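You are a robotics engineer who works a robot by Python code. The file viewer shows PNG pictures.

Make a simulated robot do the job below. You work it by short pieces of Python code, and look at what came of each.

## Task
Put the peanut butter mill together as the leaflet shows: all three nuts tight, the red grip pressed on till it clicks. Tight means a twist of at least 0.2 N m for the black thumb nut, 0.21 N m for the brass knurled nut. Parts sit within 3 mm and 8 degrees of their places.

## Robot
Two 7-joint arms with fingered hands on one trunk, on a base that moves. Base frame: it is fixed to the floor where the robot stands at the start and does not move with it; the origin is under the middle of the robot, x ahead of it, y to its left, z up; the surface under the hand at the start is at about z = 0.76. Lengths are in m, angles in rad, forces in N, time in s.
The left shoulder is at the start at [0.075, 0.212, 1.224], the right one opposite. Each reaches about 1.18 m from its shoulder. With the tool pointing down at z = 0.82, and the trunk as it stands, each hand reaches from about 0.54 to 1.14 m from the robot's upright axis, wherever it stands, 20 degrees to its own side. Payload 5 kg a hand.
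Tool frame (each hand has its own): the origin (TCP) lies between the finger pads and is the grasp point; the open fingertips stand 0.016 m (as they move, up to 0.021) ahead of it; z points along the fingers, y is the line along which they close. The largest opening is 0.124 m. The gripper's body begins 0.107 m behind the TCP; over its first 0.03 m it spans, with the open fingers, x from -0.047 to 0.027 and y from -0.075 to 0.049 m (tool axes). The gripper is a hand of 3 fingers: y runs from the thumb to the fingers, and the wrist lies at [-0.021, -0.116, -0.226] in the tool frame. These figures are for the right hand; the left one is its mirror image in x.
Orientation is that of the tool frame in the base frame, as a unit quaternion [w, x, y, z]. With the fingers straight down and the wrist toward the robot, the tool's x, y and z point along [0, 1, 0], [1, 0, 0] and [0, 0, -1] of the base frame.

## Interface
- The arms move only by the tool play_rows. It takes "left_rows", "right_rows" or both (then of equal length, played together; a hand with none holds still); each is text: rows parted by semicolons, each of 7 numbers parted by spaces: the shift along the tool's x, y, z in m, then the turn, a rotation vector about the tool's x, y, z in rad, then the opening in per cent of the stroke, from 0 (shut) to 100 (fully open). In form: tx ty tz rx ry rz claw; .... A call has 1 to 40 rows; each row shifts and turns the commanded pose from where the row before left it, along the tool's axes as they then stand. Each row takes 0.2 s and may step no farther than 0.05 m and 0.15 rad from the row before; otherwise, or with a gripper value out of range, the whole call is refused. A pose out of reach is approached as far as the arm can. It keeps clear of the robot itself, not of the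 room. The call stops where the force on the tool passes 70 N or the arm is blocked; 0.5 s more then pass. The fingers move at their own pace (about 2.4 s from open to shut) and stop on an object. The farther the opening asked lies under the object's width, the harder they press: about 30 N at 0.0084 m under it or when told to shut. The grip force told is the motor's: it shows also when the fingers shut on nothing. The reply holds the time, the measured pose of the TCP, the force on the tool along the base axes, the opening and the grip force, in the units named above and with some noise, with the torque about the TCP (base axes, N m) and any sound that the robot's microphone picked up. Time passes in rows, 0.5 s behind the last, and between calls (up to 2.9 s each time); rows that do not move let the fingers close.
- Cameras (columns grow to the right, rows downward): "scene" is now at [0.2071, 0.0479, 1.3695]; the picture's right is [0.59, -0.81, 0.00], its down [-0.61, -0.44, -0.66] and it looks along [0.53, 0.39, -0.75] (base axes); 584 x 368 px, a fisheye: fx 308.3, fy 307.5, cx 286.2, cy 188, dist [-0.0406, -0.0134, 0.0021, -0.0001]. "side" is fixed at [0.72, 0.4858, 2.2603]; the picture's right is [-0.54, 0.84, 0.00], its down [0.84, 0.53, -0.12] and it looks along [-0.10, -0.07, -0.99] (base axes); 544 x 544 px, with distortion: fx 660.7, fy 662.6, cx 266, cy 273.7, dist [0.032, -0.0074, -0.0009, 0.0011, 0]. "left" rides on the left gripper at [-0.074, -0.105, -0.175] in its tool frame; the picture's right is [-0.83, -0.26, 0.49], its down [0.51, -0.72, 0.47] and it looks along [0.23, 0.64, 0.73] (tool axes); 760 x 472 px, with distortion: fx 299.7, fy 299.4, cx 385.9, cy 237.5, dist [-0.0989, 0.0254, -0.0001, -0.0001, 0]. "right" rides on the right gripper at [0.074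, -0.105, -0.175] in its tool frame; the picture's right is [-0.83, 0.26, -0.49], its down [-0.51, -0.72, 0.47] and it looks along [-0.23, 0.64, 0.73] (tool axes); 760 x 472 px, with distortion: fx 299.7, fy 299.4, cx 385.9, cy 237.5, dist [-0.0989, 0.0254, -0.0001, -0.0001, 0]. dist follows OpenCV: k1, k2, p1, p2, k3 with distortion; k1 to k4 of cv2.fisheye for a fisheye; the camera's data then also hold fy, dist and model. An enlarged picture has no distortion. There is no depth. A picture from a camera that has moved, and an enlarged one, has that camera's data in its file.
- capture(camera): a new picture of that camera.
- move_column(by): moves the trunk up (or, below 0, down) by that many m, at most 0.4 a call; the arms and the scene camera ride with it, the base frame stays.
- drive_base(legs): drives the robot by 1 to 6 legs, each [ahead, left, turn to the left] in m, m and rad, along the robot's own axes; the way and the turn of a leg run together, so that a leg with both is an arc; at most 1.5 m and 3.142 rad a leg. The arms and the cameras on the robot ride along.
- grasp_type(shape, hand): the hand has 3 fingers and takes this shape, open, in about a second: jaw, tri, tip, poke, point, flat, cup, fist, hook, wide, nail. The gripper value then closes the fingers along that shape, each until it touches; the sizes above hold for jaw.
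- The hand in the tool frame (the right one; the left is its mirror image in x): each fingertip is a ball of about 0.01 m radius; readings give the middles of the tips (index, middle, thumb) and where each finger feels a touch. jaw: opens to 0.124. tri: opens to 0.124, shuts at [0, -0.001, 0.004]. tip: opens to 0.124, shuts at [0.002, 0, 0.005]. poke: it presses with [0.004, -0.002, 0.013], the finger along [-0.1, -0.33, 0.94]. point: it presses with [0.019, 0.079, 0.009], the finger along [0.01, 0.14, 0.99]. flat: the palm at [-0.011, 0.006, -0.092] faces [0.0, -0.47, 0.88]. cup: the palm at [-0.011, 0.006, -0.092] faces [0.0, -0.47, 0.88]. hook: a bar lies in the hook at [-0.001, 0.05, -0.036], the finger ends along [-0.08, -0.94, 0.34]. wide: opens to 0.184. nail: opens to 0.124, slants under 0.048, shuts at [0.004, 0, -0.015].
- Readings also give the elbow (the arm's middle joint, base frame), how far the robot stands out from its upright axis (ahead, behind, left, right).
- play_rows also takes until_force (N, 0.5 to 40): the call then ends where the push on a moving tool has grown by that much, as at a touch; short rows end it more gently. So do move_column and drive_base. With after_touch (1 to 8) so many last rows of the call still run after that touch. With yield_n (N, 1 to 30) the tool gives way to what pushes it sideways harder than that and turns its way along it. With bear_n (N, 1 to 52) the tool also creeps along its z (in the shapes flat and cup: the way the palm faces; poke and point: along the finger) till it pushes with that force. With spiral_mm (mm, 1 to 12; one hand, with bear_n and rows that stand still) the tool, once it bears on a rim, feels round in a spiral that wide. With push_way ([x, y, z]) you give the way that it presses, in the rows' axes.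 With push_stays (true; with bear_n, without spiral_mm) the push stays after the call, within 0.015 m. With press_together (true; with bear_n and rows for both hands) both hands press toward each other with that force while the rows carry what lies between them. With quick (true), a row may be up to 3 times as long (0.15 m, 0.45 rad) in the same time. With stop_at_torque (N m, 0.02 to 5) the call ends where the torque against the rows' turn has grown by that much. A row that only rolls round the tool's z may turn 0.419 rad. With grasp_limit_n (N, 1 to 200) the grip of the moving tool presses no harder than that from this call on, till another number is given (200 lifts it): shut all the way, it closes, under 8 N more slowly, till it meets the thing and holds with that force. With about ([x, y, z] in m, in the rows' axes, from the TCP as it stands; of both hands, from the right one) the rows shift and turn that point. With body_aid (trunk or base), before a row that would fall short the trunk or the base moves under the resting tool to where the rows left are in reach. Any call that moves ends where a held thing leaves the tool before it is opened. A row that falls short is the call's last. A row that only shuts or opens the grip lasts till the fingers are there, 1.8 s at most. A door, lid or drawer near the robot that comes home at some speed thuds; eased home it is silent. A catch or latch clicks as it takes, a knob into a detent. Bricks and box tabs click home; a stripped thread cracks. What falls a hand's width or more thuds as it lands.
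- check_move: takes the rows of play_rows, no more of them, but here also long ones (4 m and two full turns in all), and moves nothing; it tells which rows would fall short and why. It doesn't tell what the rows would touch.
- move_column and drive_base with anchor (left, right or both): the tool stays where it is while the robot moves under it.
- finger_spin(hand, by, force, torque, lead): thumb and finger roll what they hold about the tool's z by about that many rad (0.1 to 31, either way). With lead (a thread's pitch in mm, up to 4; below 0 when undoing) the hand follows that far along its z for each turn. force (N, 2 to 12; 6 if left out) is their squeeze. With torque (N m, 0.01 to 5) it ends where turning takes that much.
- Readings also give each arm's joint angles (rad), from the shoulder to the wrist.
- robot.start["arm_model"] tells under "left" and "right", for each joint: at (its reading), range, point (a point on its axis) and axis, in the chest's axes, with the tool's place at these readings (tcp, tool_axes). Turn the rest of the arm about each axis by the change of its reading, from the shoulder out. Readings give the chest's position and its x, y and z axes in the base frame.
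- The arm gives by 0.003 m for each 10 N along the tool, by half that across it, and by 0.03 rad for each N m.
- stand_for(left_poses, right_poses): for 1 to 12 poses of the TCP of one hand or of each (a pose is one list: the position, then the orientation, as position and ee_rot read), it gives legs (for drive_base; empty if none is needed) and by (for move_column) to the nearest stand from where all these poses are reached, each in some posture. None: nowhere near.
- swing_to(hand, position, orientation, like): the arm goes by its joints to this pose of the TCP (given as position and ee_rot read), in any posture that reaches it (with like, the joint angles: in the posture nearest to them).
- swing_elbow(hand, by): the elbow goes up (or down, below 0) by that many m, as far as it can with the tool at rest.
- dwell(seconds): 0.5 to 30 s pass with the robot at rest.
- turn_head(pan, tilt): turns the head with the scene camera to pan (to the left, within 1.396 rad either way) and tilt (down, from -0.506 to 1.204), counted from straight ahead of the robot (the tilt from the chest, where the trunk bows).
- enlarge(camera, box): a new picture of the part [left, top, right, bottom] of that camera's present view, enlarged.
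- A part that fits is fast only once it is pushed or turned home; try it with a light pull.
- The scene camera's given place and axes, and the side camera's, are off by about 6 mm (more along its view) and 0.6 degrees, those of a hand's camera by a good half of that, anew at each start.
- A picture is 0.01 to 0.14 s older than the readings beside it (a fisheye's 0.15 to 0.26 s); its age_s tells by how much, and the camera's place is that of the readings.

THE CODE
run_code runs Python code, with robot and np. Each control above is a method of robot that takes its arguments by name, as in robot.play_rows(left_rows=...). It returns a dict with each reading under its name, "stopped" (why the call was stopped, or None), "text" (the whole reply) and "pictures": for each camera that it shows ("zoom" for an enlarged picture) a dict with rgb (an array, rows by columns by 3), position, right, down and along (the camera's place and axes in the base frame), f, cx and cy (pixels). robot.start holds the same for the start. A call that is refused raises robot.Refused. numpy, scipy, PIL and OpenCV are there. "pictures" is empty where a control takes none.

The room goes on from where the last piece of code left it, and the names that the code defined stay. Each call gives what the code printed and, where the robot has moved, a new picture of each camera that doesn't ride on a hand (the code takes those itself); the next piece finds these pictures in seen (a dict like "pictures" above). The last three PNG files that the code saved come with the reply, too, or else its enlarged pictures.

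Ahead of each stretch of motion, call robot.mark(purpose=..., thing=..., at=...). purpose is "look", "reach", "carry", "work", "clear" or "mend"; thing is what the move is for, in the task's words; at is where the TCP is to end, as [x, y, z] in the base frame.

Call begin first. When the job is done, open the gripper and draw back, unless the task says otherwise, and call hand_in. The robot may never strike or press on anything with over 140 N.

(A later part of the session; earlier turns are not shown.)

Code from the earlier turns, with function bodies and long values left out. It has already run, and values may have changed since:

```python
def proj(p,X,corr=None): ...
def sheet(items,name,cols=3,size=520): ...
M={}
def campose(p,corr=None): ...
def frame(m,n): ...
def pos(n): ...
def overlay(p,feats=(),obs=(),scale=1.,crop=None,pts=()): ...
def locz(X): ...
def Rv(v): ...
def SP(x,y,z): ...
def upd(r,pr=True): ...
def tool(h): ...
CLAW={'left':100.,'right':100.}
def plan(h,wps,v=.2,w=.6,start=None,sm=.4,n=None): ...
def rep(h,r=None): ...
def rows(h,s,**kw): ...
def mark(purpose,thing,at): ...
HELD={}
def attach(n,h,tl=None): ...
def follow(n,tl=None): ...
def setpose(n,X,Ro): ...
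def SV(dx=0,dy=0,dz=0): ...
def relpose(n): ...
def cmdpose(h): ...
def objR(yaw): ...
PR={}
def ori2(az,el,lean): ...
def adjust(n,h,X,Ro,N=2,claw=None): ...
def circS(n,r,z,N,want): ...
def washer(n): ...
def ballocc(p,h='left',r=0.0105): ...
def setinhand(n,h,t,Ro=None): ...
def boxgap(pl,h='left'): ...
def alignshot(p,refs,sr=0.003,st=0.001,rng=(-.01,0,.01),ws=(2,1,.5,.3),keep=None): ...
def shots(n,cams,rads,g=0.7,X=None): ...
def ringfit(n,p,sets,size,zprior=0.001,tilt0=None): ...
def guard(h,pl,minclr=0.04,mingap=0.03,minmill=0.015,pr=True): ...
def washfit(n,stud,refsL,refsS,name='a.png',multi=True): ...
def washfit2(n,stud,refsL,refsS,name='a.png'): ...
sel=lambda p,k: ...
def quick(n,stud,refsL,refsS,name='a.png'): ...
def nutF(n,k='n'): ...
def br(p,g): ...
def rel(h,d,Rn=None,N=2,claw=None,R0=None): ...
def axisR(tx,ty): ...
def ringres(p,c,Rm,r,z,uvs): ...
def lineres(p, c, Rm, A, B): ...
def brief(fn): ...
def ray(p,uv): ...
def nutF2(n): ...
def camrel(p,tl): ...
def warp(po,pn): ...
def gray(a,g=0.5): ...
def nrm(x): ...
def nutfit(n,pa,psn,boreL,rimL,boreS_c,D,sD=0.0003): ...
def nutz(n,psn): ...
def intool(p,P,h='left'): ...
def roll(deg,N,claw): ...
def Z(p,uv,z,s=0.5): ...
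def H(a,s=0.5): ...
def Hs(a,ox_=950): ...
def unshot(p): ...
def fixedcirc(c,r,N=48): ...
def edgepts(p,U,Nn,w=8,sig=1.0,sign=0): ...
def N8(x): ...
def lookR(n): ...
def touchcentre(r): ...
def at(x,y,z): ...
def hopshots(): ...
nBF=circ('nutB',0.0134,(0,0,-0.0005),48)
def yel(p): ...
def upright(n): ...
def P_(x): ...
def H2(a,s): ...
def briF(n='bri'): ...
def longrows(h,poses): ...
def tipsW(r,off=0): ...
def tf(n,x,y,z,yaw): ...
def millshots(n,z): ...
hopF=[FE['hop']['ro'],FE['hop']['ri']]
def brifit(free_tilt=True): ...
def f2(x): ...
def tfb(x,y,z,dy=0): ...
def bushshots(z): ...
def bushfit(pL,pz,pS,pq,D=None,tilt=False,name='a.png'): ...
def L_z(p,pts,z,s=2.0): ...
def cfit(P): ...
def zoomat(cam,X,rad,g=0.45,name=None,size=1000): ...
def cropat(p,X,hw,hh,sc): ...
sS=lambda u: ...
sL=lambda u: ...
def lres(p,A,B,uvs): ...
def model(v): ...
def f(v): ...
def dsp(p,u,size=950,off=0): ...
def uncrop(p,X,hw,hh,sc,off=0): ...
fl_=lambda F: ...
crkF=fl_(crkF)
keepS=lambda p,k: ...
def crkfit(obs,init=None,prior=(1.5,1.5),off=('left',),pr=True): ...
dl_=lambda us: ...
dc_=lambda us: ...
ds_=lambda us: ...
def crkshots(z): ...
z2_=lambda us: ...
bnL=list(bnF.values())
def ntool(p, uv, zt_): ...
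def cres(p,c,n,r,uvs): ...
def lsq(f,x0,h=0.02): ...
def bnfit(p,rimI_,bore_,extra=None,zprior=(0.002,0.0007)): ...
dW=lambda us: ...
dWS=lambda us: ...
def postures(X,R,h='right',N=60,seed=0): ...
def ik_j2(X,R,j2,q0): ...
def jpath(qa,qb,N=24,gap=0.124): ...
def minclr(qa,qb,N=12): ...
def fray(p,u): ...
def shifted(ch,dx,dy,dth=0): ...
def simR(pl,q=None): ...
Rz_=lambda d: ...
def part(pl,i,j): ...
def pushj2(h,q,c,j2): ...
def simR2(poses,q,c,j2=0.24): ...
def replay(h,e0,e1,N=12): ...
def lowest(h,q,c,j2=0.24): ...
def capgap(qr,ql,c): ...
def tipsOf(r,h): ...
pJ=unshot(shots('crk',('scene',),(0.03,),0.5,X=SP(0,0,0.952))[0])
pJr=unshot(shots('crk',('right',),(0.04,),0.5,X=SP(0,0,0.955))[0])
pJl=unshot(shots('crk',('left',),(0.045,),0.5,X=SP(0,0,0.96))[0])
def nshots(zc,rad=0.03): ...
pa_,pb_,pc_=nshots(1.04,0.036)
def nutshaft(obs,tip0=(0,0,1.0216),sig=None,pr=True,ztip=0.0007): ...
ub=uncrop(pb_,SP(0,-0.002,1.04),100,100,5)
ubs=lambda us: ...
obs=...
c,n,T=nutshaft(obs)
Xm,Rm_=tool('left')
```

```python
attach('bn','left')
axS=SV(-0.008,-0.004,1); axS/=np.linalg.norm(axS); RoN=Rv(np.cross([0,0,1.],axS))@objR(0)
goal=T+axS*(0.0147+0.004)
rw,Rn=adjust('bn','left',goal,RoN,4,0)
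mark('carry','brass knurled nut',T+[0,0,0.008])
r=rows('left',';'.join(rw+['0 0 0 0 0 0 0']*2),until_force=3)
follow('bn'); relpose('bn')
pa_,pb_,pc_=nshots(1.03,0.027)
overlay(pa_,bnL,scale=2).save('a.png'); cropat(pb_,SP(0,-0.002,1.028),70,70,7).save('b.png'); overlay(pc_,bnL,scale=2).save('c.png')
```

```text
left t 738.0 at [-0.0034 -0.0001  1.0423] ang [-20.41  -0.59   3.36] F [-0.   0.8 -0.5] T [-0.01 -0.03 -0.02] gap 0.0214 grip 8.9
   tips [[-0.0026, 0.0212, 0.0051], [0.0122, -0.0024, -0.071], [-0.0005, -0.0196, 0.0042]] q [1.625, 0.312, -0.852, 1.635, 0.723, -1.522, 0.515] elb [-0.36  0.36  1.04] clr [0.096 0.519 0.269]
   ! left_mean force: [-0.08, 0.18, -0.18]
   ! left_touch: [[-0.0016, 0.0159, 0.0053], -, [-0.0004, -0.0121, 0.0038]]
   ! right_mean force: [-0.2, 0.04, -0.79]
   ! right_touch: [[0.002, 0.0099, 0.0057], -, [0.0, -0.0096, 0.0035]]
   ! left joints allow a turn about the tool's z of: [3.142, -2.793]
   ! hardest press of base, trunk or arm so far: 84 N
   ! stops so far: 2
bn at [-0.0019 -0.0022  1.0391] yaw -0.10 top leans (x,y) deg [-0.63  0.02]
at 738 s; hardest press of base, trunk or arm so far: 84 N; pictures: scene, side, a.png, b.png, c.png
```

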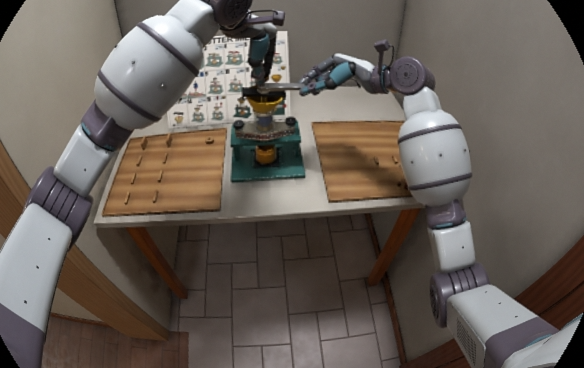

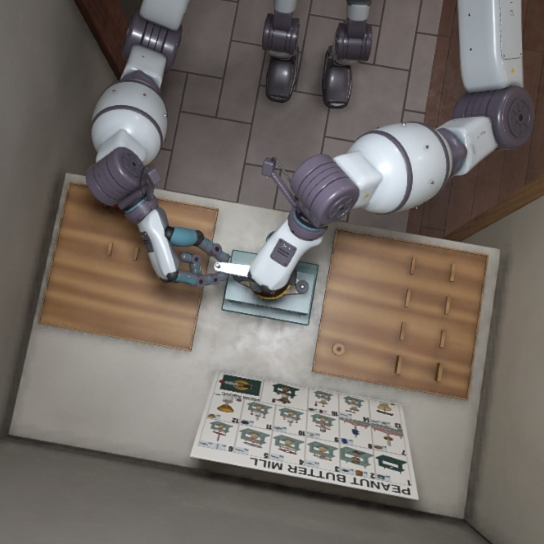

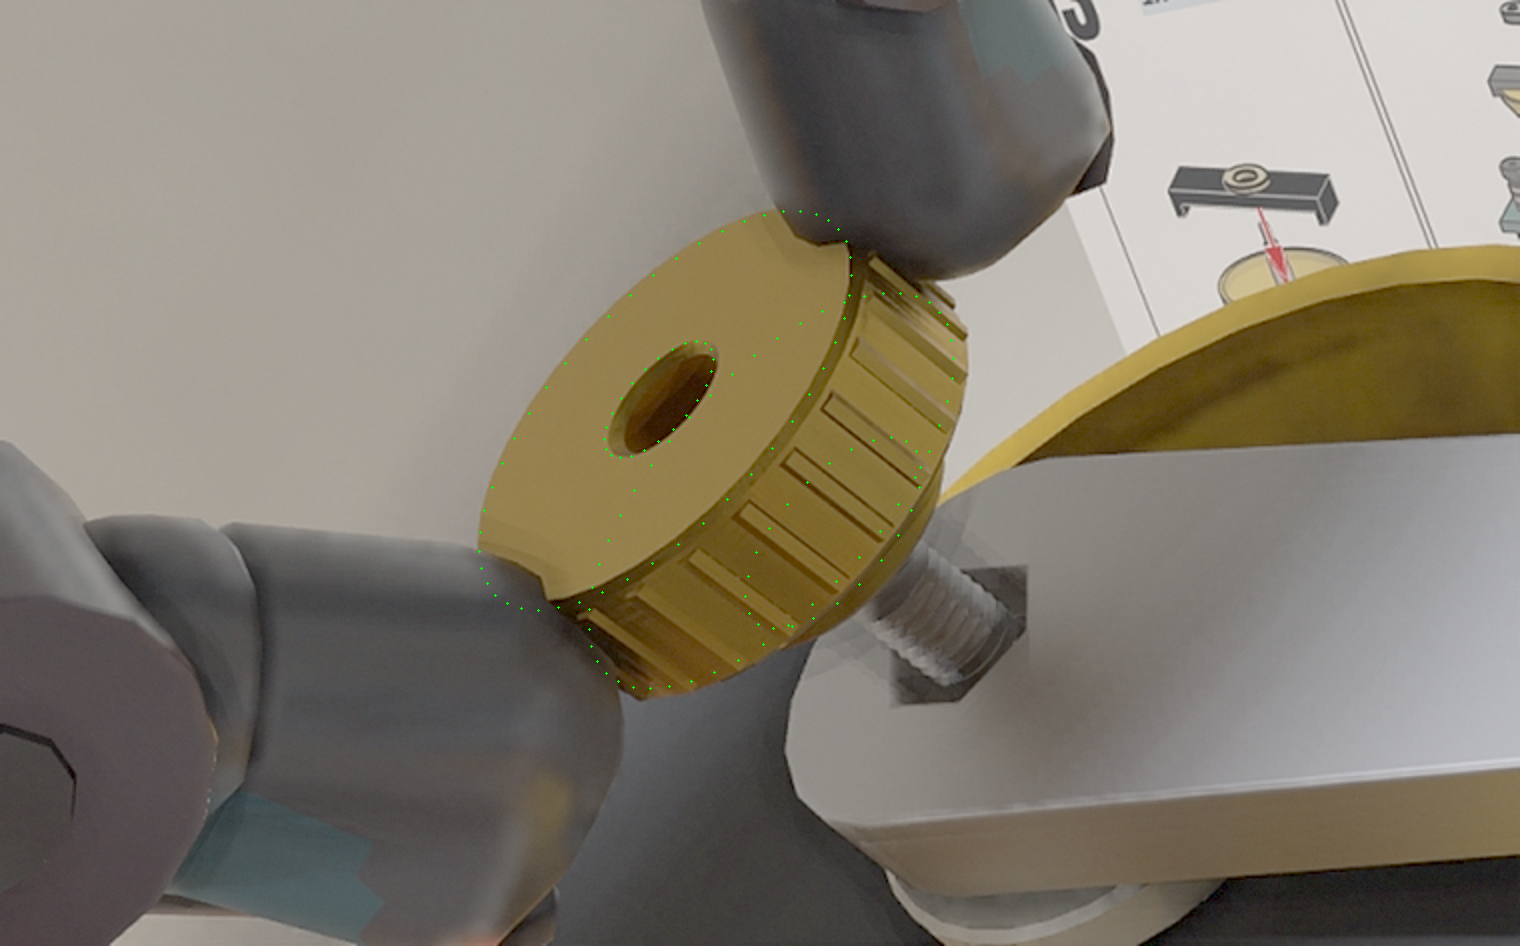

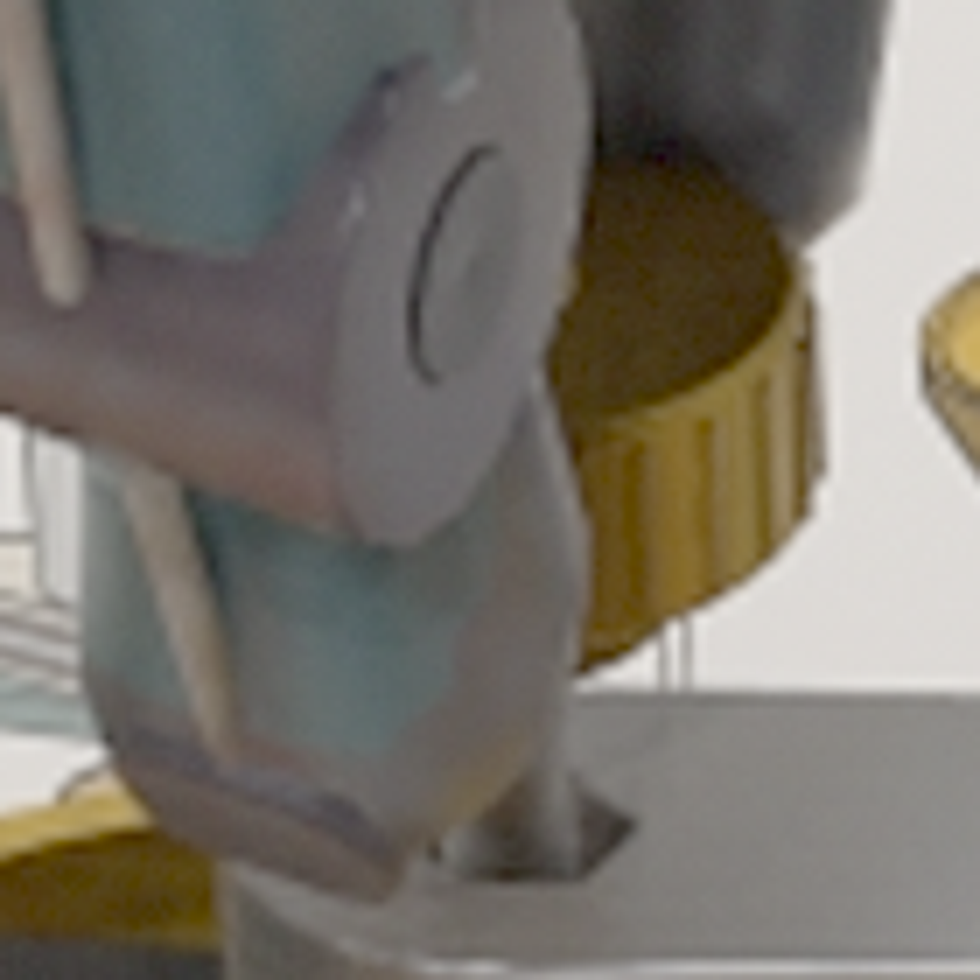

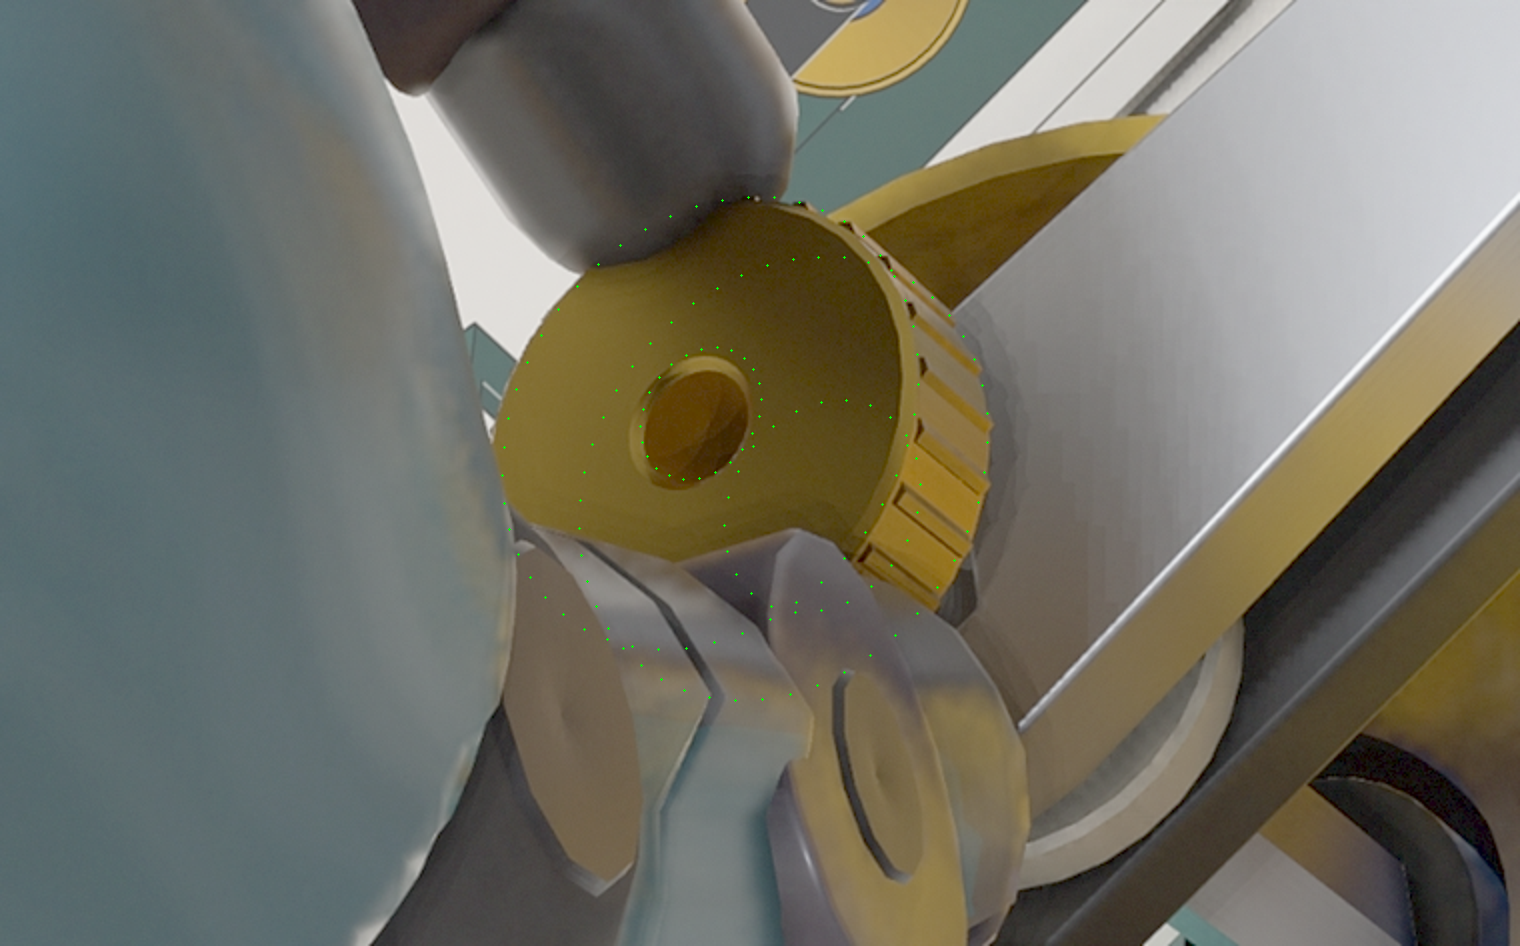

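```python
ub=uncrop(pb_,SP(0,-0.002,1.028),70,70,7); ubs=lambda us:[ub(u) for u in us]
obs=[(pa_,'rimo',z2_([(480,548),(487,490),(530,400),(600,315),(680,250),(740,218),(780,210)])),(pa_,'rim',z2_([(550,600),(600,585),(680,535),(760,455),(820,365),(845,300),(848,250)])),
(pa_,'bore',z2_([(607,440),(620,400),(655,360),(700,342),(718,358),(705,395),(665,440),(628,457)])),(pa_,'axis',z2_([(905,586),(945,618),(982,648)])),
(pb_,'rim',ubs([(740,185),(775,235),(785,280),(745,345),(680,390),(600,412)])),(pb_,'axis',ubs([(513,850),(510,790)])),
(pc_,'rim',z2_([(760,200),(815,213),(865,255),(895,315),(902,385),(890,460),(860,520)])),(pc_,'rimo',z2_([(590,270),(545,320),(505,400)])),(pc_,'bore',z2_([(710,355),(740,370),(750,410),(735,455),(700,485),(670,488),(640,472),(628,435),(645,388),(675,362)]))]
c,n,T=nutshaft(obs,tip0=(-0.002,-0.001,1.0216))
```

```text
[ 0.19  0.93 -0.23 -0.48 -0.69  0.71 -0.43 -0.   -0.27 -0.16 -0.39  0.04 -0.19 -0.07] [-2.1 -0.1  1.4  1.4  0.7  0.5 -1.4 -0.1  0.2  0.3 -0.2 -0.4 -0.1  0.4 -0.   0.4  0.5 -1.2  0.2  0.2  0.6  0.3 -0.4 -0.1  0.4  0.4 -0.5  0.2 -0.   0.5 -0.4  0.1 -0.1  1.6  2.3  0.8 -0.1 -0.8  0.4
 -0.2 -1.5 -1.3 -1.6 -0.3 -0.5 -1.5 -0.3  1.   0.7  1.1  1.2  0.7  0.3 -0.1 -0.1 -0.5  0.1 -0.1 -0.  -0.   0.5 -0.3 -0.1 -0.1]
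bn at [-0.0013 -0.0015  1.0389] yaw 0.00 top leans (x,y) deg [-0.48 -0.69]
tip [-0.0013 -0.0014  1.0216]  nut bottom - tip [0.0001 0.0001 0.0026]
at 738 s; hardest press of base, trunk or arm so far: 84 N; pictures: none, as the robot has not moved
```

```python
attach('bn','left')
r=rows('left',';'.join(rel('left',np.array([0,0,-0.014]),None,7,0)),until_force=2.5)
follow('bn'); relpose('bn')
pa_,pb_,pc_=nshots(1.022,0.027)
sheet([overlay(pa_,bnL),cropat(pb_,SP(0,-0.002,1.02),80,50,5.9),overlay(pc_,bnL)],'a.png',2,950)
```

```text
left t 740.1 at [-0.0035  0.0005  1.0314] ang [-20.24  -0.61   3.28] F [0.6 0.1 0.1] T [ 0.01 -0.02  0.01] gap 0.0245 grip 8.9
   tips [[-0.0018, 0.0209, 0.0048], [0.0122, -0.0024, -0.071], [0.0, -0.0213, 0.0027]] q [1.611, 0.316, -0.855, 1.637, 0.714, -1.511, 0.513] elb [-0.36  0.37  1.04] clr [0.095 0.52  0.266]
   ! left_touch: [[-0.0024, 0.0155, 0.0052], -, [-0.0004, -0.0126, 0.0044]]
   ! right_touch: [[0.0017, 0.0091, 0.0052], -, [-0.0004, -0.0096, 0.0041]]
   ! left joints allow a turn about the tool's z of: [3.142, -2.618]
   ! hardest press of base, trunk or arm so far: 84 N
   ! stops so far: 2
   ! stopped in row 7 (left hand): the force on the tool changed by as much as was asked; the commanded pose now lies on the row's line, as far along as the tool got
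bn at [-0.0014 -0.0009  1.028 ] yaw 0.16 top leans (x,y) deg [-0.41 -0.74]
at 740 s; hardest press of base, trunk or arm so far: 84 N; pictures: scene, side, a.png
```

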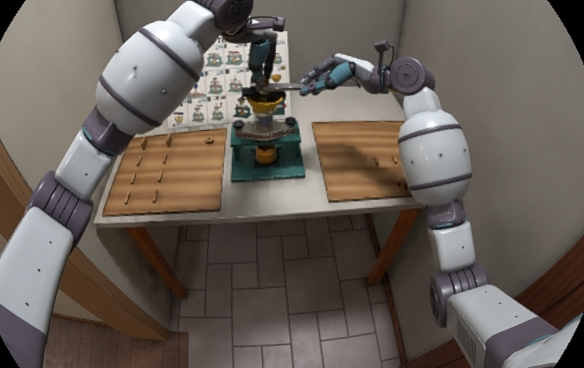

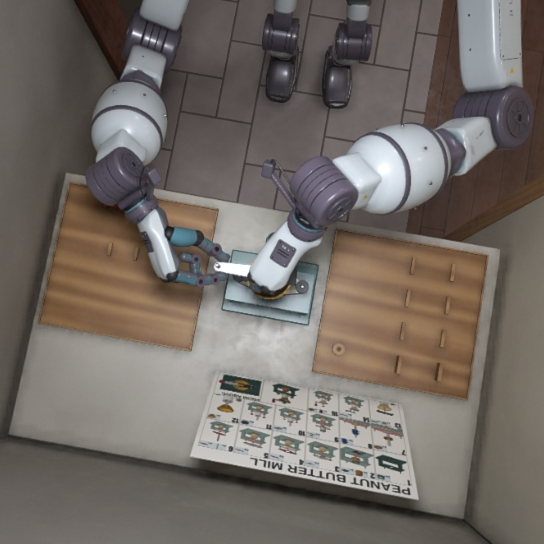

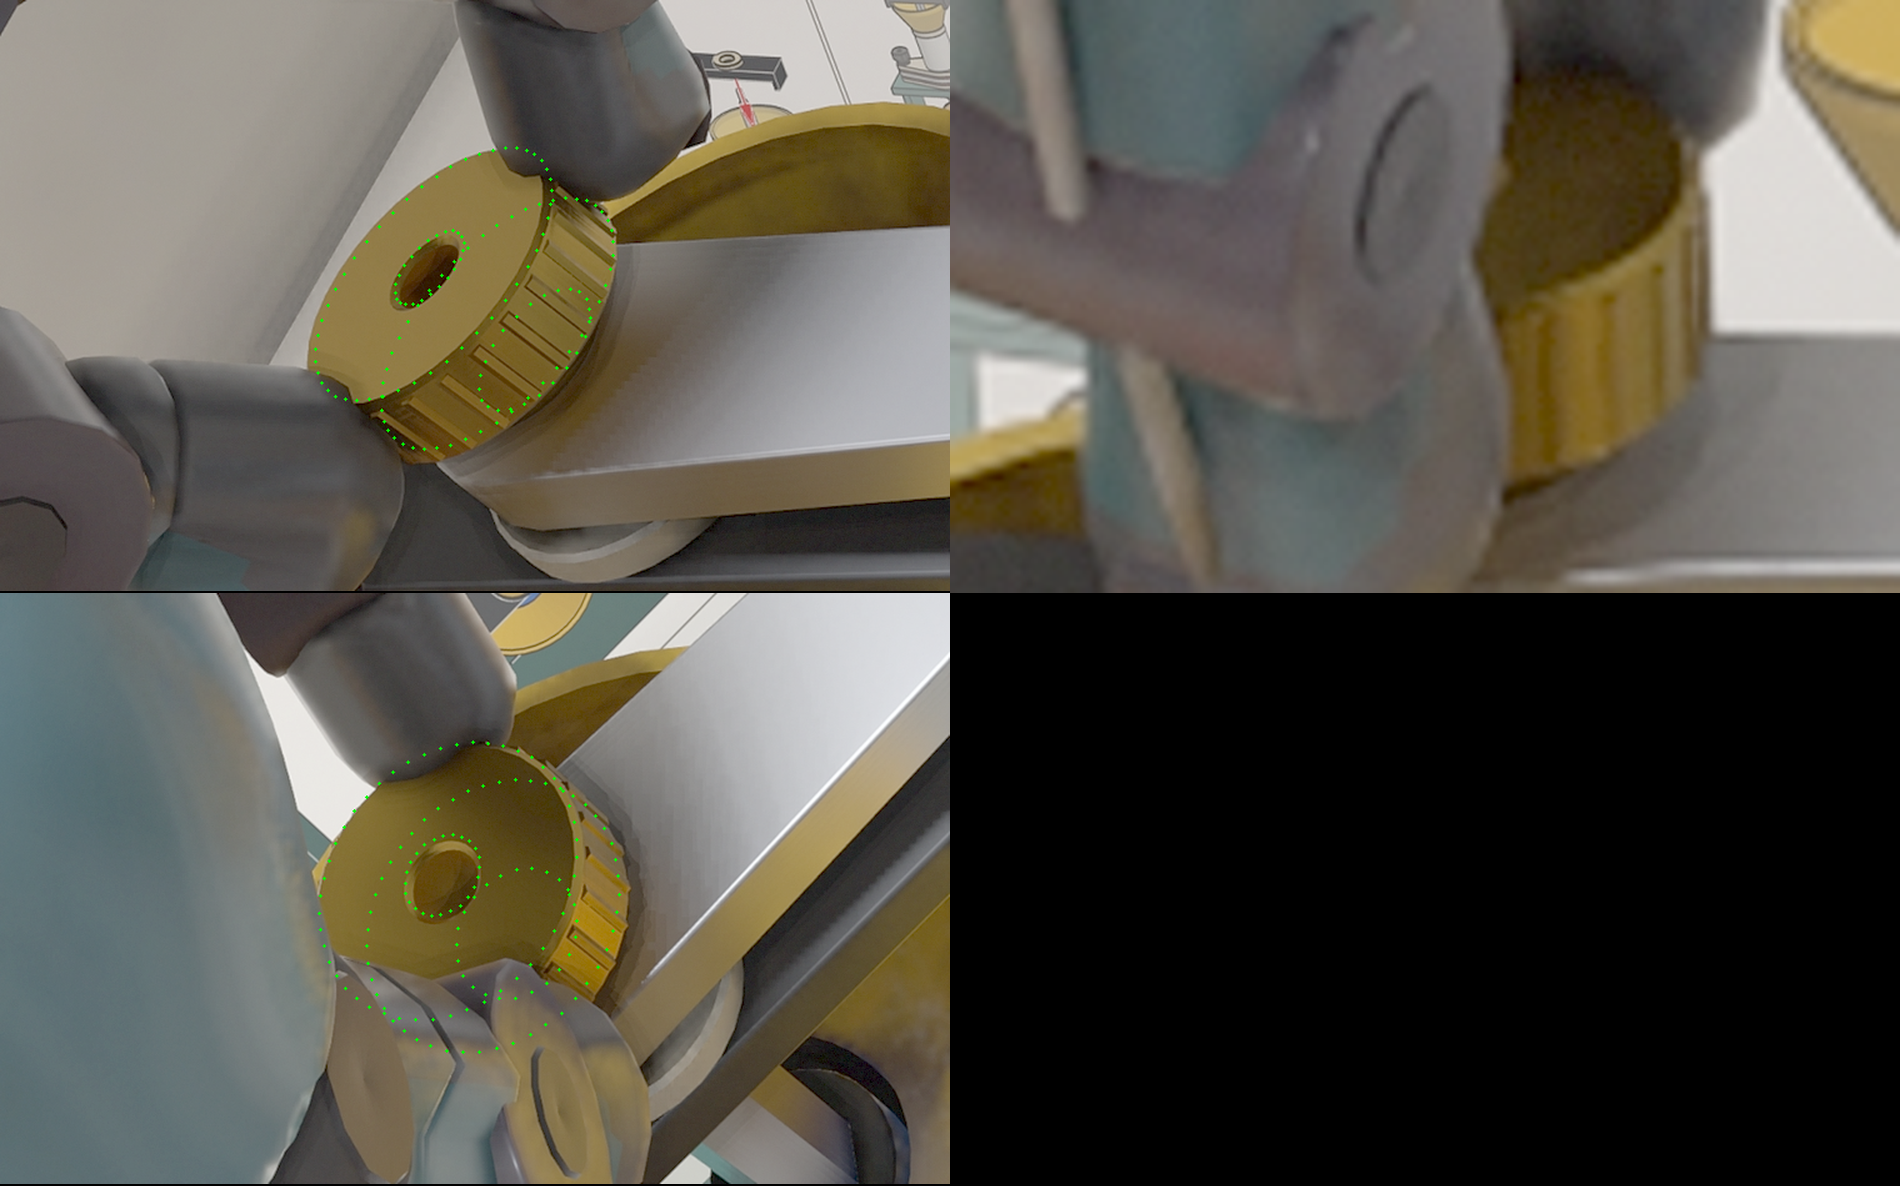

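```python
cN_=pos('bn')-SV(0.0003,0,0); HELD.pop('bn',None)
Rs_=ori2(-8,0.3,-0.3); Xs_=cN_-Rs_@np.array([0,-0.0027,0.001])
Xm,Rm_=tool('left'); X,R=cmdpose('left'); print(locz(Xs_),locz(Xm),locz(X))
pl=plan('left',[(Xs_,Rs_,{'v':0.02,'w':0.35,'claw':28})],start=(X,R)); guard('left',pl,mingap=0.015); 
mark('work','brass knurled nut',Xs_)
r=rows('left','0 0 0 0 0 0 29;0 0 0 0 0 0 29'); CLAW['left']=29
Xm,Rm_=tool('left')
rw=rel('left',Xs_-Xm,Rs_,3,29)
r=rows('left',';'.join(rw+['0 0 0 0 0 0 29']*2),until_force=3)
pa_,pb_,pc_=nshots(1.022,0.027)
sheet([overlay(pa_,bnL),overlay(pc_,bnL)],'a.png',2,950)
```

```text
[ 0.0009 -0.0013  1.029 ] [-0.0035  0.0005  1.0314] [-0.0037 -0.0005  1.0321]
guard: rows 6 clr [0.097 0.493 0.266] armgap 0.031 mill 0.136(row 6) margin 0.38(j6) err 0.0000 q [ 1.63  0.27 -0.87  1.59  0.62 -1.63  0.7 ]
left t 741.8 at [-0.0035  0.0004  1.0311] ang [-20.25  -0.61   3.27] F [ 0.2  0.3 -0.1] T [ 0.    0.   -0.03] gap 0.0352 grip 0.0
   tips [[-0.0007, 0.0277, 0.0051], [0.0119, -0.0052, -0.0577], [0.0011, -0.027, 0.0033]] q [1.611, 0.316, -0.855, 1.637, 0.714, -1.51, 0.513] elb [-0.36  0.37  1.04] clr [0.095 0.52  0.266]
   ! left_mean force: [0.11, 0.07, 0.33]
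   ! right_mean force: [0.28, -0.39, -0.86]
   ! right_touch: [[0.0018, 0.0084, 0.006], -, [0.0011, -0.0091, 0.0034]]
   ! left joints allow a turn about the tool's z of: [3.142, -2.618]
   ! hardest press of base, trunk or arm so far: 84 N
   ! stops so far: 2
left t 743.1 at [-0.0001 -0.0038  1.031 ] ang [-8.19 -0.57  0.23] F [ 0.7 -0.9  0.1] T [-0.    0.02  0.  ] gap 0.0353 grip 0.1
   tips [[-0.0007, 0.0277, 0.0051], [0.012, -0.0055, -0.0573], [0.0005, -0.0285, 0.0029]] q [1.634, 0.264, -0.873, 1.595, 0.618, -1.634, 0.693] elb [-0.36  0.34  1.05] clr [0.116 0.491 0.266]
   ! left_mean force: [-0.32, 0.15, -0.02]
   ! right_mean force: [0.08, -0.3, -1.1]
   ! right_touch: [[0.0018, 0.009, 0.0055], -, [0.0004, -0.0084, 0.0041]]
   ! left joints allow a turn about the tool's z of: [2.443, -2.443]
   ! hardest press of base, trunk or arm so far: 84 N
   ! stops so far: 2
at 743 s; hardest press of base, trunk or arm so far: 84 N; pictures: scene, side, a.png
```

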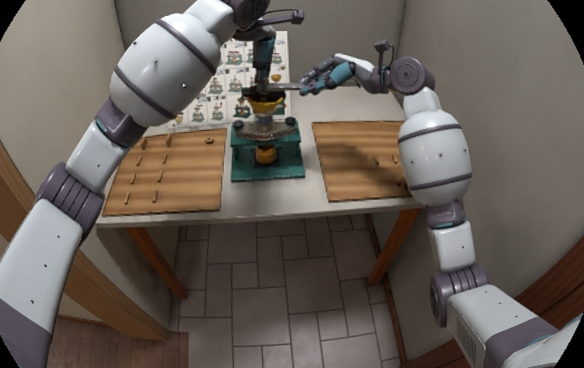

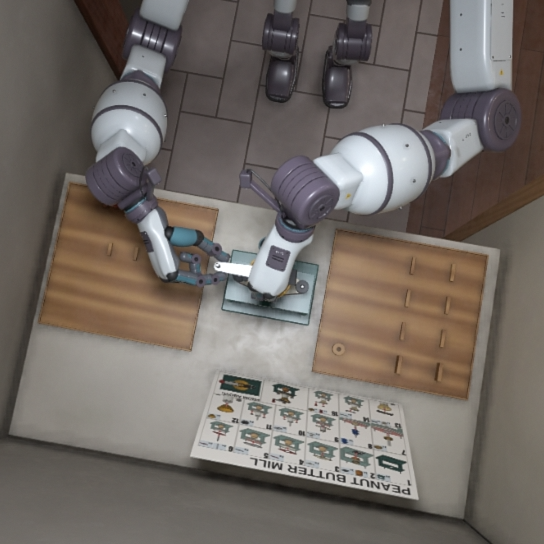

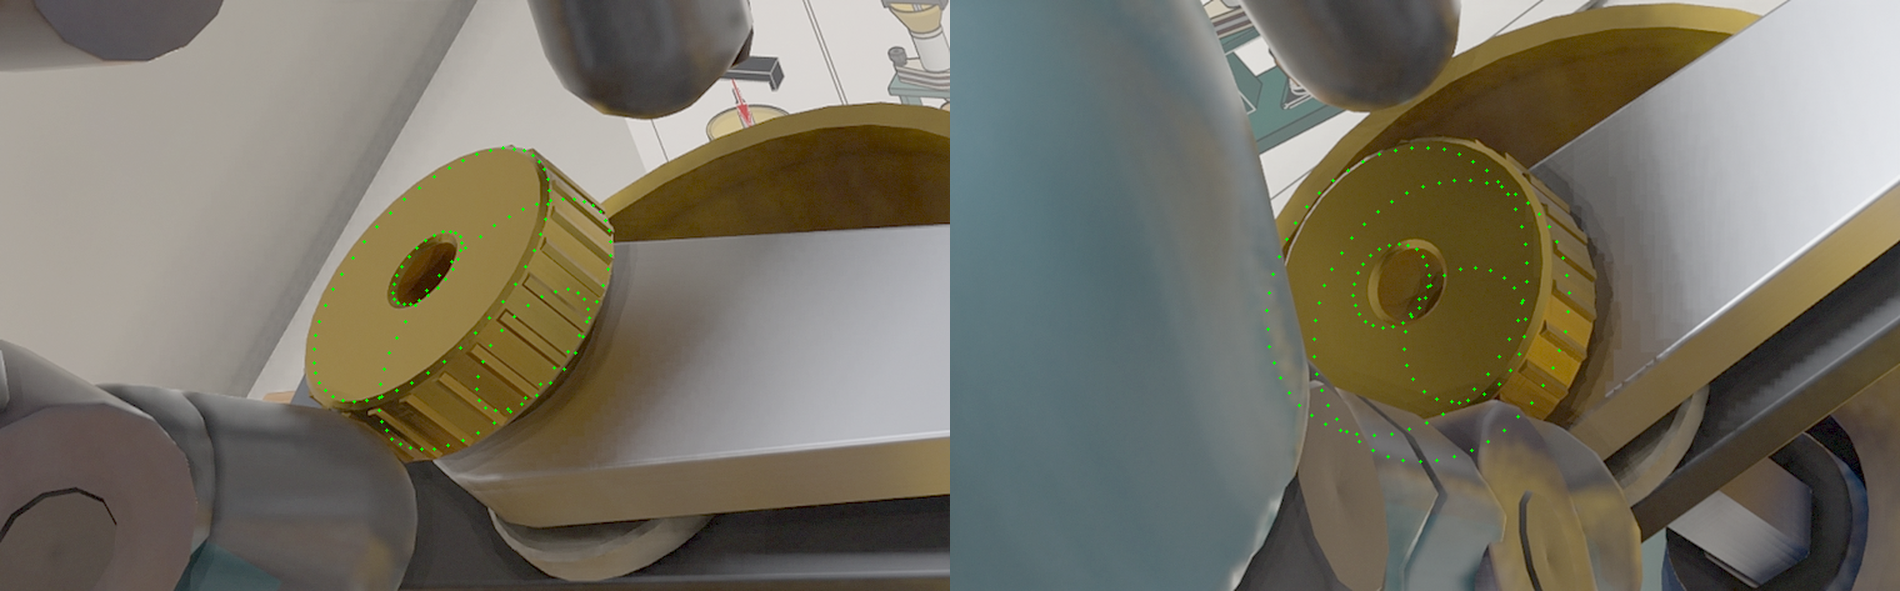

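```python
for z in (0.001,0.002,0.003): print(ntool(pc_,dsp(pc_,(1407,281),950,950),z))
# height of the left tips against the nut, as the right camera sees them
tw=tipsOf(r,'left'); print(locz(np.array(tw)))
pa2=unshot(shots('bn',('right',),(0.045,),0.5,X=SP(0,-0.002,1.028))[0])
overlay(pa2,bnL,scale=2,pts=[tw[0],tw[2]]).save('a.png')
```

```text
[ 0.0003 -0.0033  0.001 ]
[ 0.0007 -0.0027  0.002 ]
[ 0.0011 -0.0021  0.003 ]
[[ 0.0284 -0.0068  1.0265]
 [-0.0029  0.0099  1.0889]
 [-0.027   0.0024  1.0285]]
at 743 s; hardest press of base, trunk or arm so far: 84 N; pictures: a.png
```

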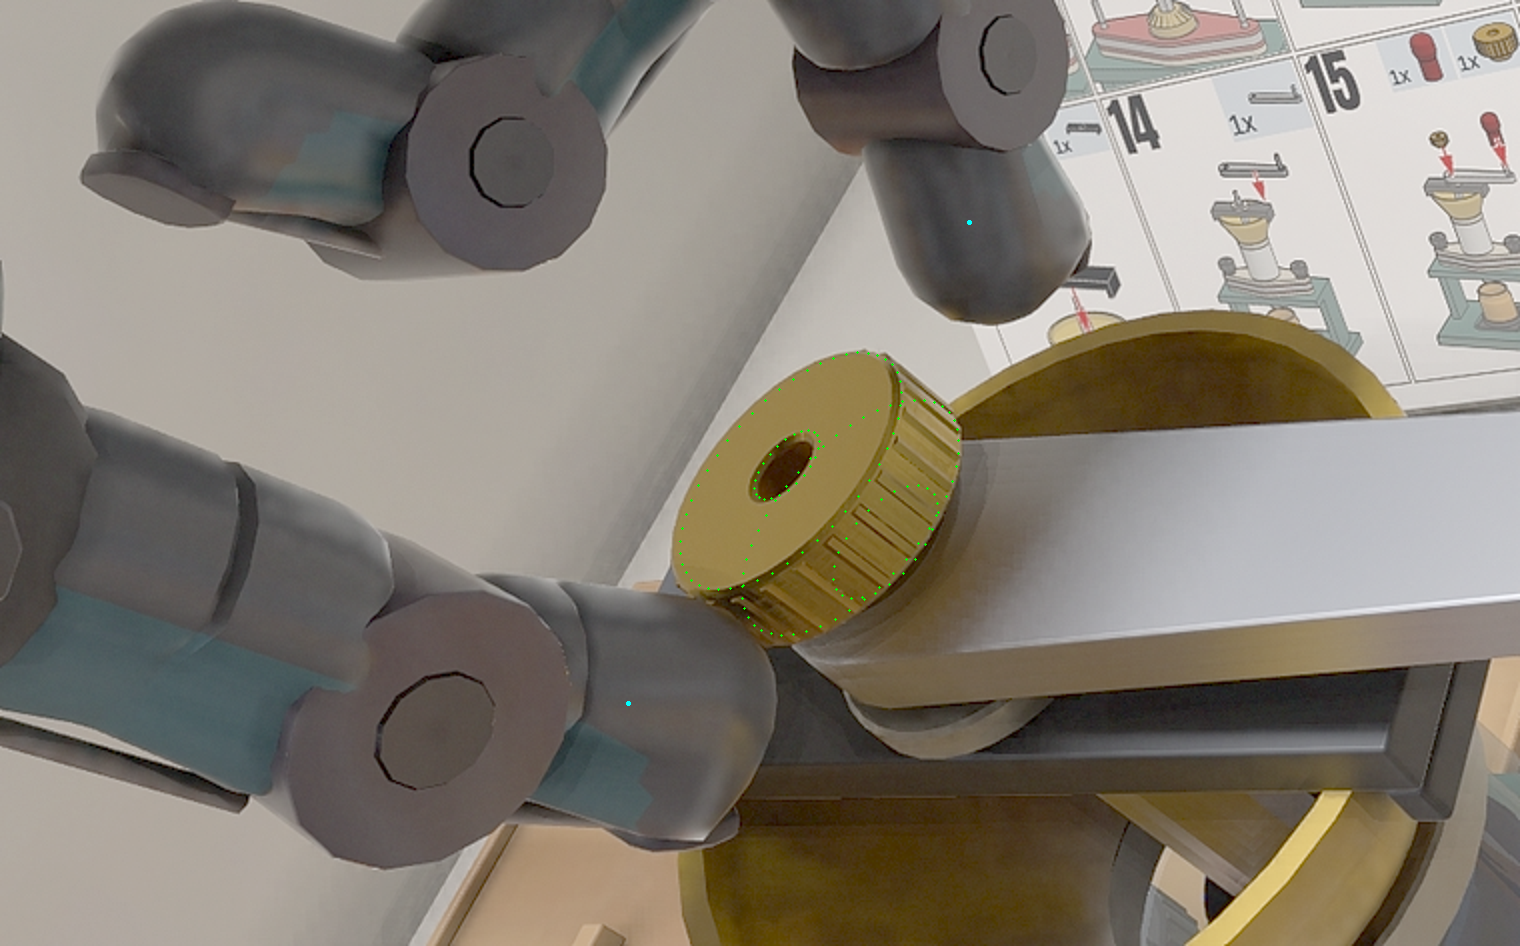

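```python
r=robot.finger_spin(hand='left',by=20,force=6,torque=0.08,lead=1); upd(r,False); rep('left',r); rep('right',r)
print([l for l in r['text'].split('\n') if not l.startswith(('left_','right_','chest','head','trunk','robot x','stands'))])
pa_,pb_,pc_=nshots(1.02,0.032)
pW=unshot(shots('crk',('scene',),(0.08,),0.6,X=SP(0,-0.03,0.99))[0])
sheet([overlay(pa_,bnL),overlay(pc_,bnL),overlay(pW,fl_([nBF,crkF,hopF]))],'a.png',2,950)
```

```text
left t 804.7 at [ 0.0015 -0.002   1.0261] ang [-8.2  -0.69  0.25] F [-0.5  0.  -1. ] T [ 0.02  0.   -0.01] gap 0.0333 grip 0.1
   tips [[-0.0054, 0.0229, 0.0053], [0.0119, -0.0041, -0.0581], [0.0031, -0.0304, 0.0034]] q [1.628, 0.265, -0.874, 1.595, 0.616, -1.63, 0.691] elb [-0.35  0.34  1.04] clr [0.116 0.492 0.264]
   ! left_mean force: [-0.1, 0.05, 0.12]
   ! right_mean force: [0.21, -0.42, -0.84]
   ! right_touch: [[0.0015, 0.0096, 0.005], -, [-0.0002, -0.009, 0.0035]]
   ! hardest press of base, trunk or arm so far: 84 N
   ! stops so far: 2
   ! fingers rolled: 19.949
   ! strokes: 30
right t 804.7 at [-0.0004 -0.0975  1.0051] ang [ -0.99 -61.37  -0.77] F [-0.6  0.1 -0.7] T [0.   0.   0.02] gap 0.0154 grip 8.0
   tips [[0.0018, 0.0157, 0.0045], [-0.0128, -0.0029, -0.0706], [-0.0008, -0.0183, 0.0035]] q [1.031, 0.346, -0.04, 1.717, 1.061, -1.234, 0.71] elb [-0.49 -0.35  0.85] clr [0.755 0.105 0.143]
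   ! left_mean force: [-0.1, 0.05, 0.12]
   ! right_mean force: [0.21, -0.42, -0.84]
   ! right_touch: [[0.0015, 0.0096, 0.005], -, [-0.0002, -0.009, 0.0035]]
   ! hardest press of base, trunk or arm so far: 84 N
   ! stops so far: 2
   ! fingers rolled: 19.949
   ! strokes: 30
['t: 804.7', 'hardest press of base, trunk or arm so far: 84 N', 'stops so far: 2', 'fingers rolled: 19.949', 'strokes: 30']
at 805 s; hardest press of base, trunk or arm so far: 84 N; pictures: scene, side, a.png
```

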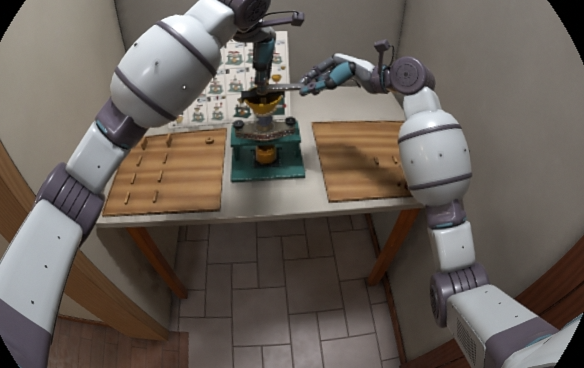

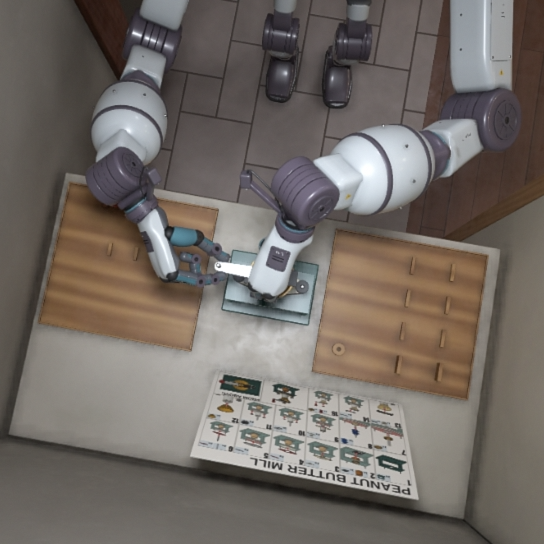

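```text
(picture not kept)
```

```python
pa_=unshot(shots('bn',('right',),(0.025,),0.5,X=SP(0,-0.004,1.016))[0]); pc_=unshot(shots('bn',('left',),(0.025,),0.5,X=SP(0,-0.002,1.02))[0])
overlay(pa_,[],scale=2).save('a.png'); overlay(pc_,[],scale=2).save('b.png')
```

```text
at 805 s; hardest press of base, trunk or arm so far: 84 N; pictures: a.png, b.png
```

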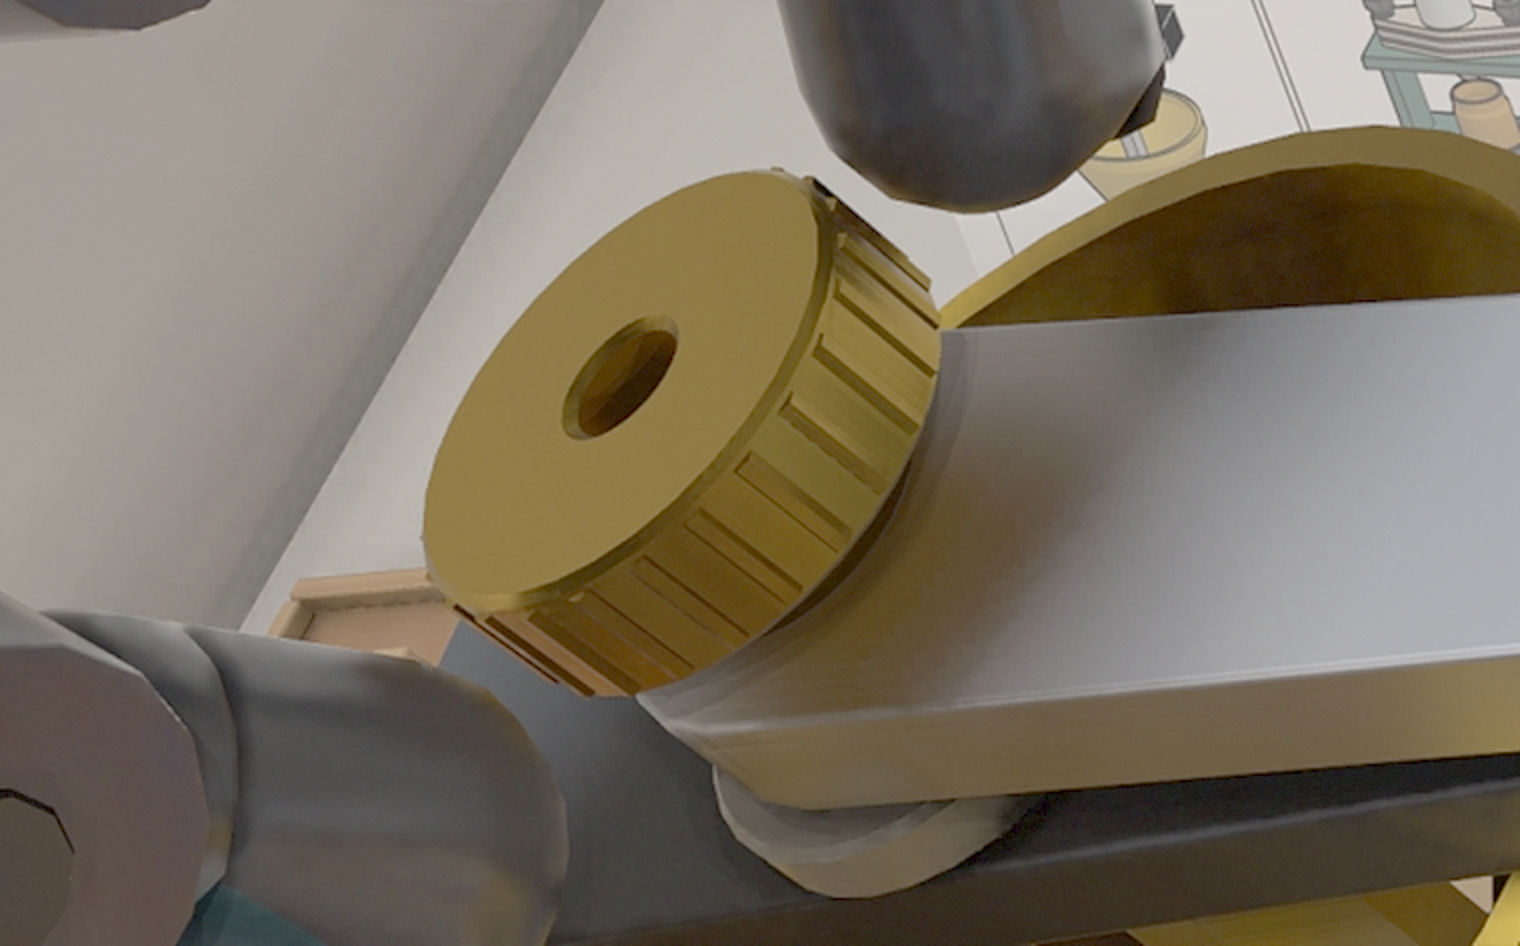

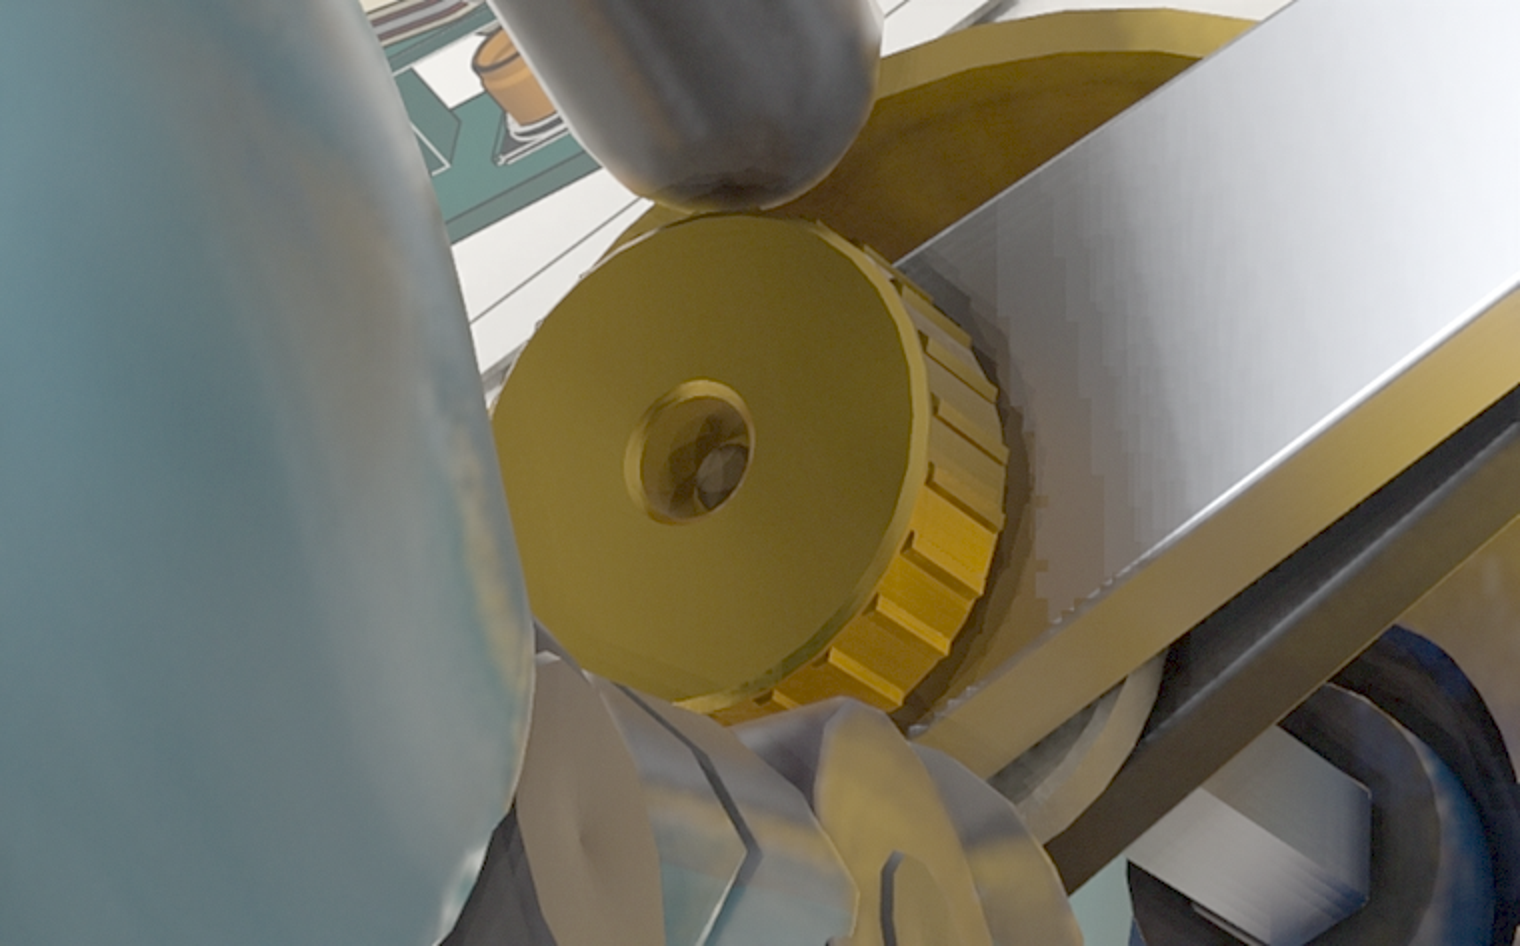

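```python
print([ntool(pc_,np.array([690,451])/2-0.25,z) for z in (0.0,0.001)])
r=robot.finger_spin(hand='left',by=10,force=6,torque=0.08,lead=1); upd(r,False); rep('left',r)
print([l for l in r['text'].split('\n') if not l.startswith(('left_','right_','chest','head','trunk','robot x','stands'))])
pa_=unshot(shots('bn',('right',),(0.025,),0.5,X=SP(0,-0.004,1.016))[0]); pc_=unshot(shots('bn',('left',),(0.025,),0.5,X=SP(0,-0.002,1.02))[0])
sheet([overlay(pa_,[]),overlay(pc_,[])],'a.png',2,950)
```

```text
[array([ 0.0011, -0.0026,  0.    ]), array([ 0.0015, -0.002 ,  0.001 ])]
left t 839.2 at [ 0.0011 -0.0017  1.0262] ang [-8.23 -0.59  0.29] F [ 0.3  0.2 -0.6] T [ 0.01  0.01 -0.02] gap 0.0318 grip 0.1
   tips [[-0.0028, 0.0247, 0.005], [0.0132, -0.004, -0.0614], [-0.0002, -0.0272, 0.0026]] q [1.628, 0.265, -0.874, 1.595, 0.614, -1.628, 0.693] elb [-0.35  0.34  1.04] clr [0.116 0.491 0.264]
   ! left_mean force: [-0.33, 0.16, 0.09]
   ! right_mean force: [0.09, -0.22, -0.76]
   ! right_touch: [[0.0022, 0.0096, 0.0048], -, [-0.0002, -0.0094, 0.0024]]
   ! hardest press of base, trunk or arm so far: 84 N
   ! stops so far: 2
   ! fingers rolled: 9.966
   ! strokes: 16
['t: 839.2', 'hardest press of base, trunk or arm so far: 84 N', 'stops so far: 2', 'fingers rolled: 9.966', 'strokes: 16']
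at 839 s; hardest press of base, trunk or arm so far: 84 N; pictures: scene, side, a.png
```

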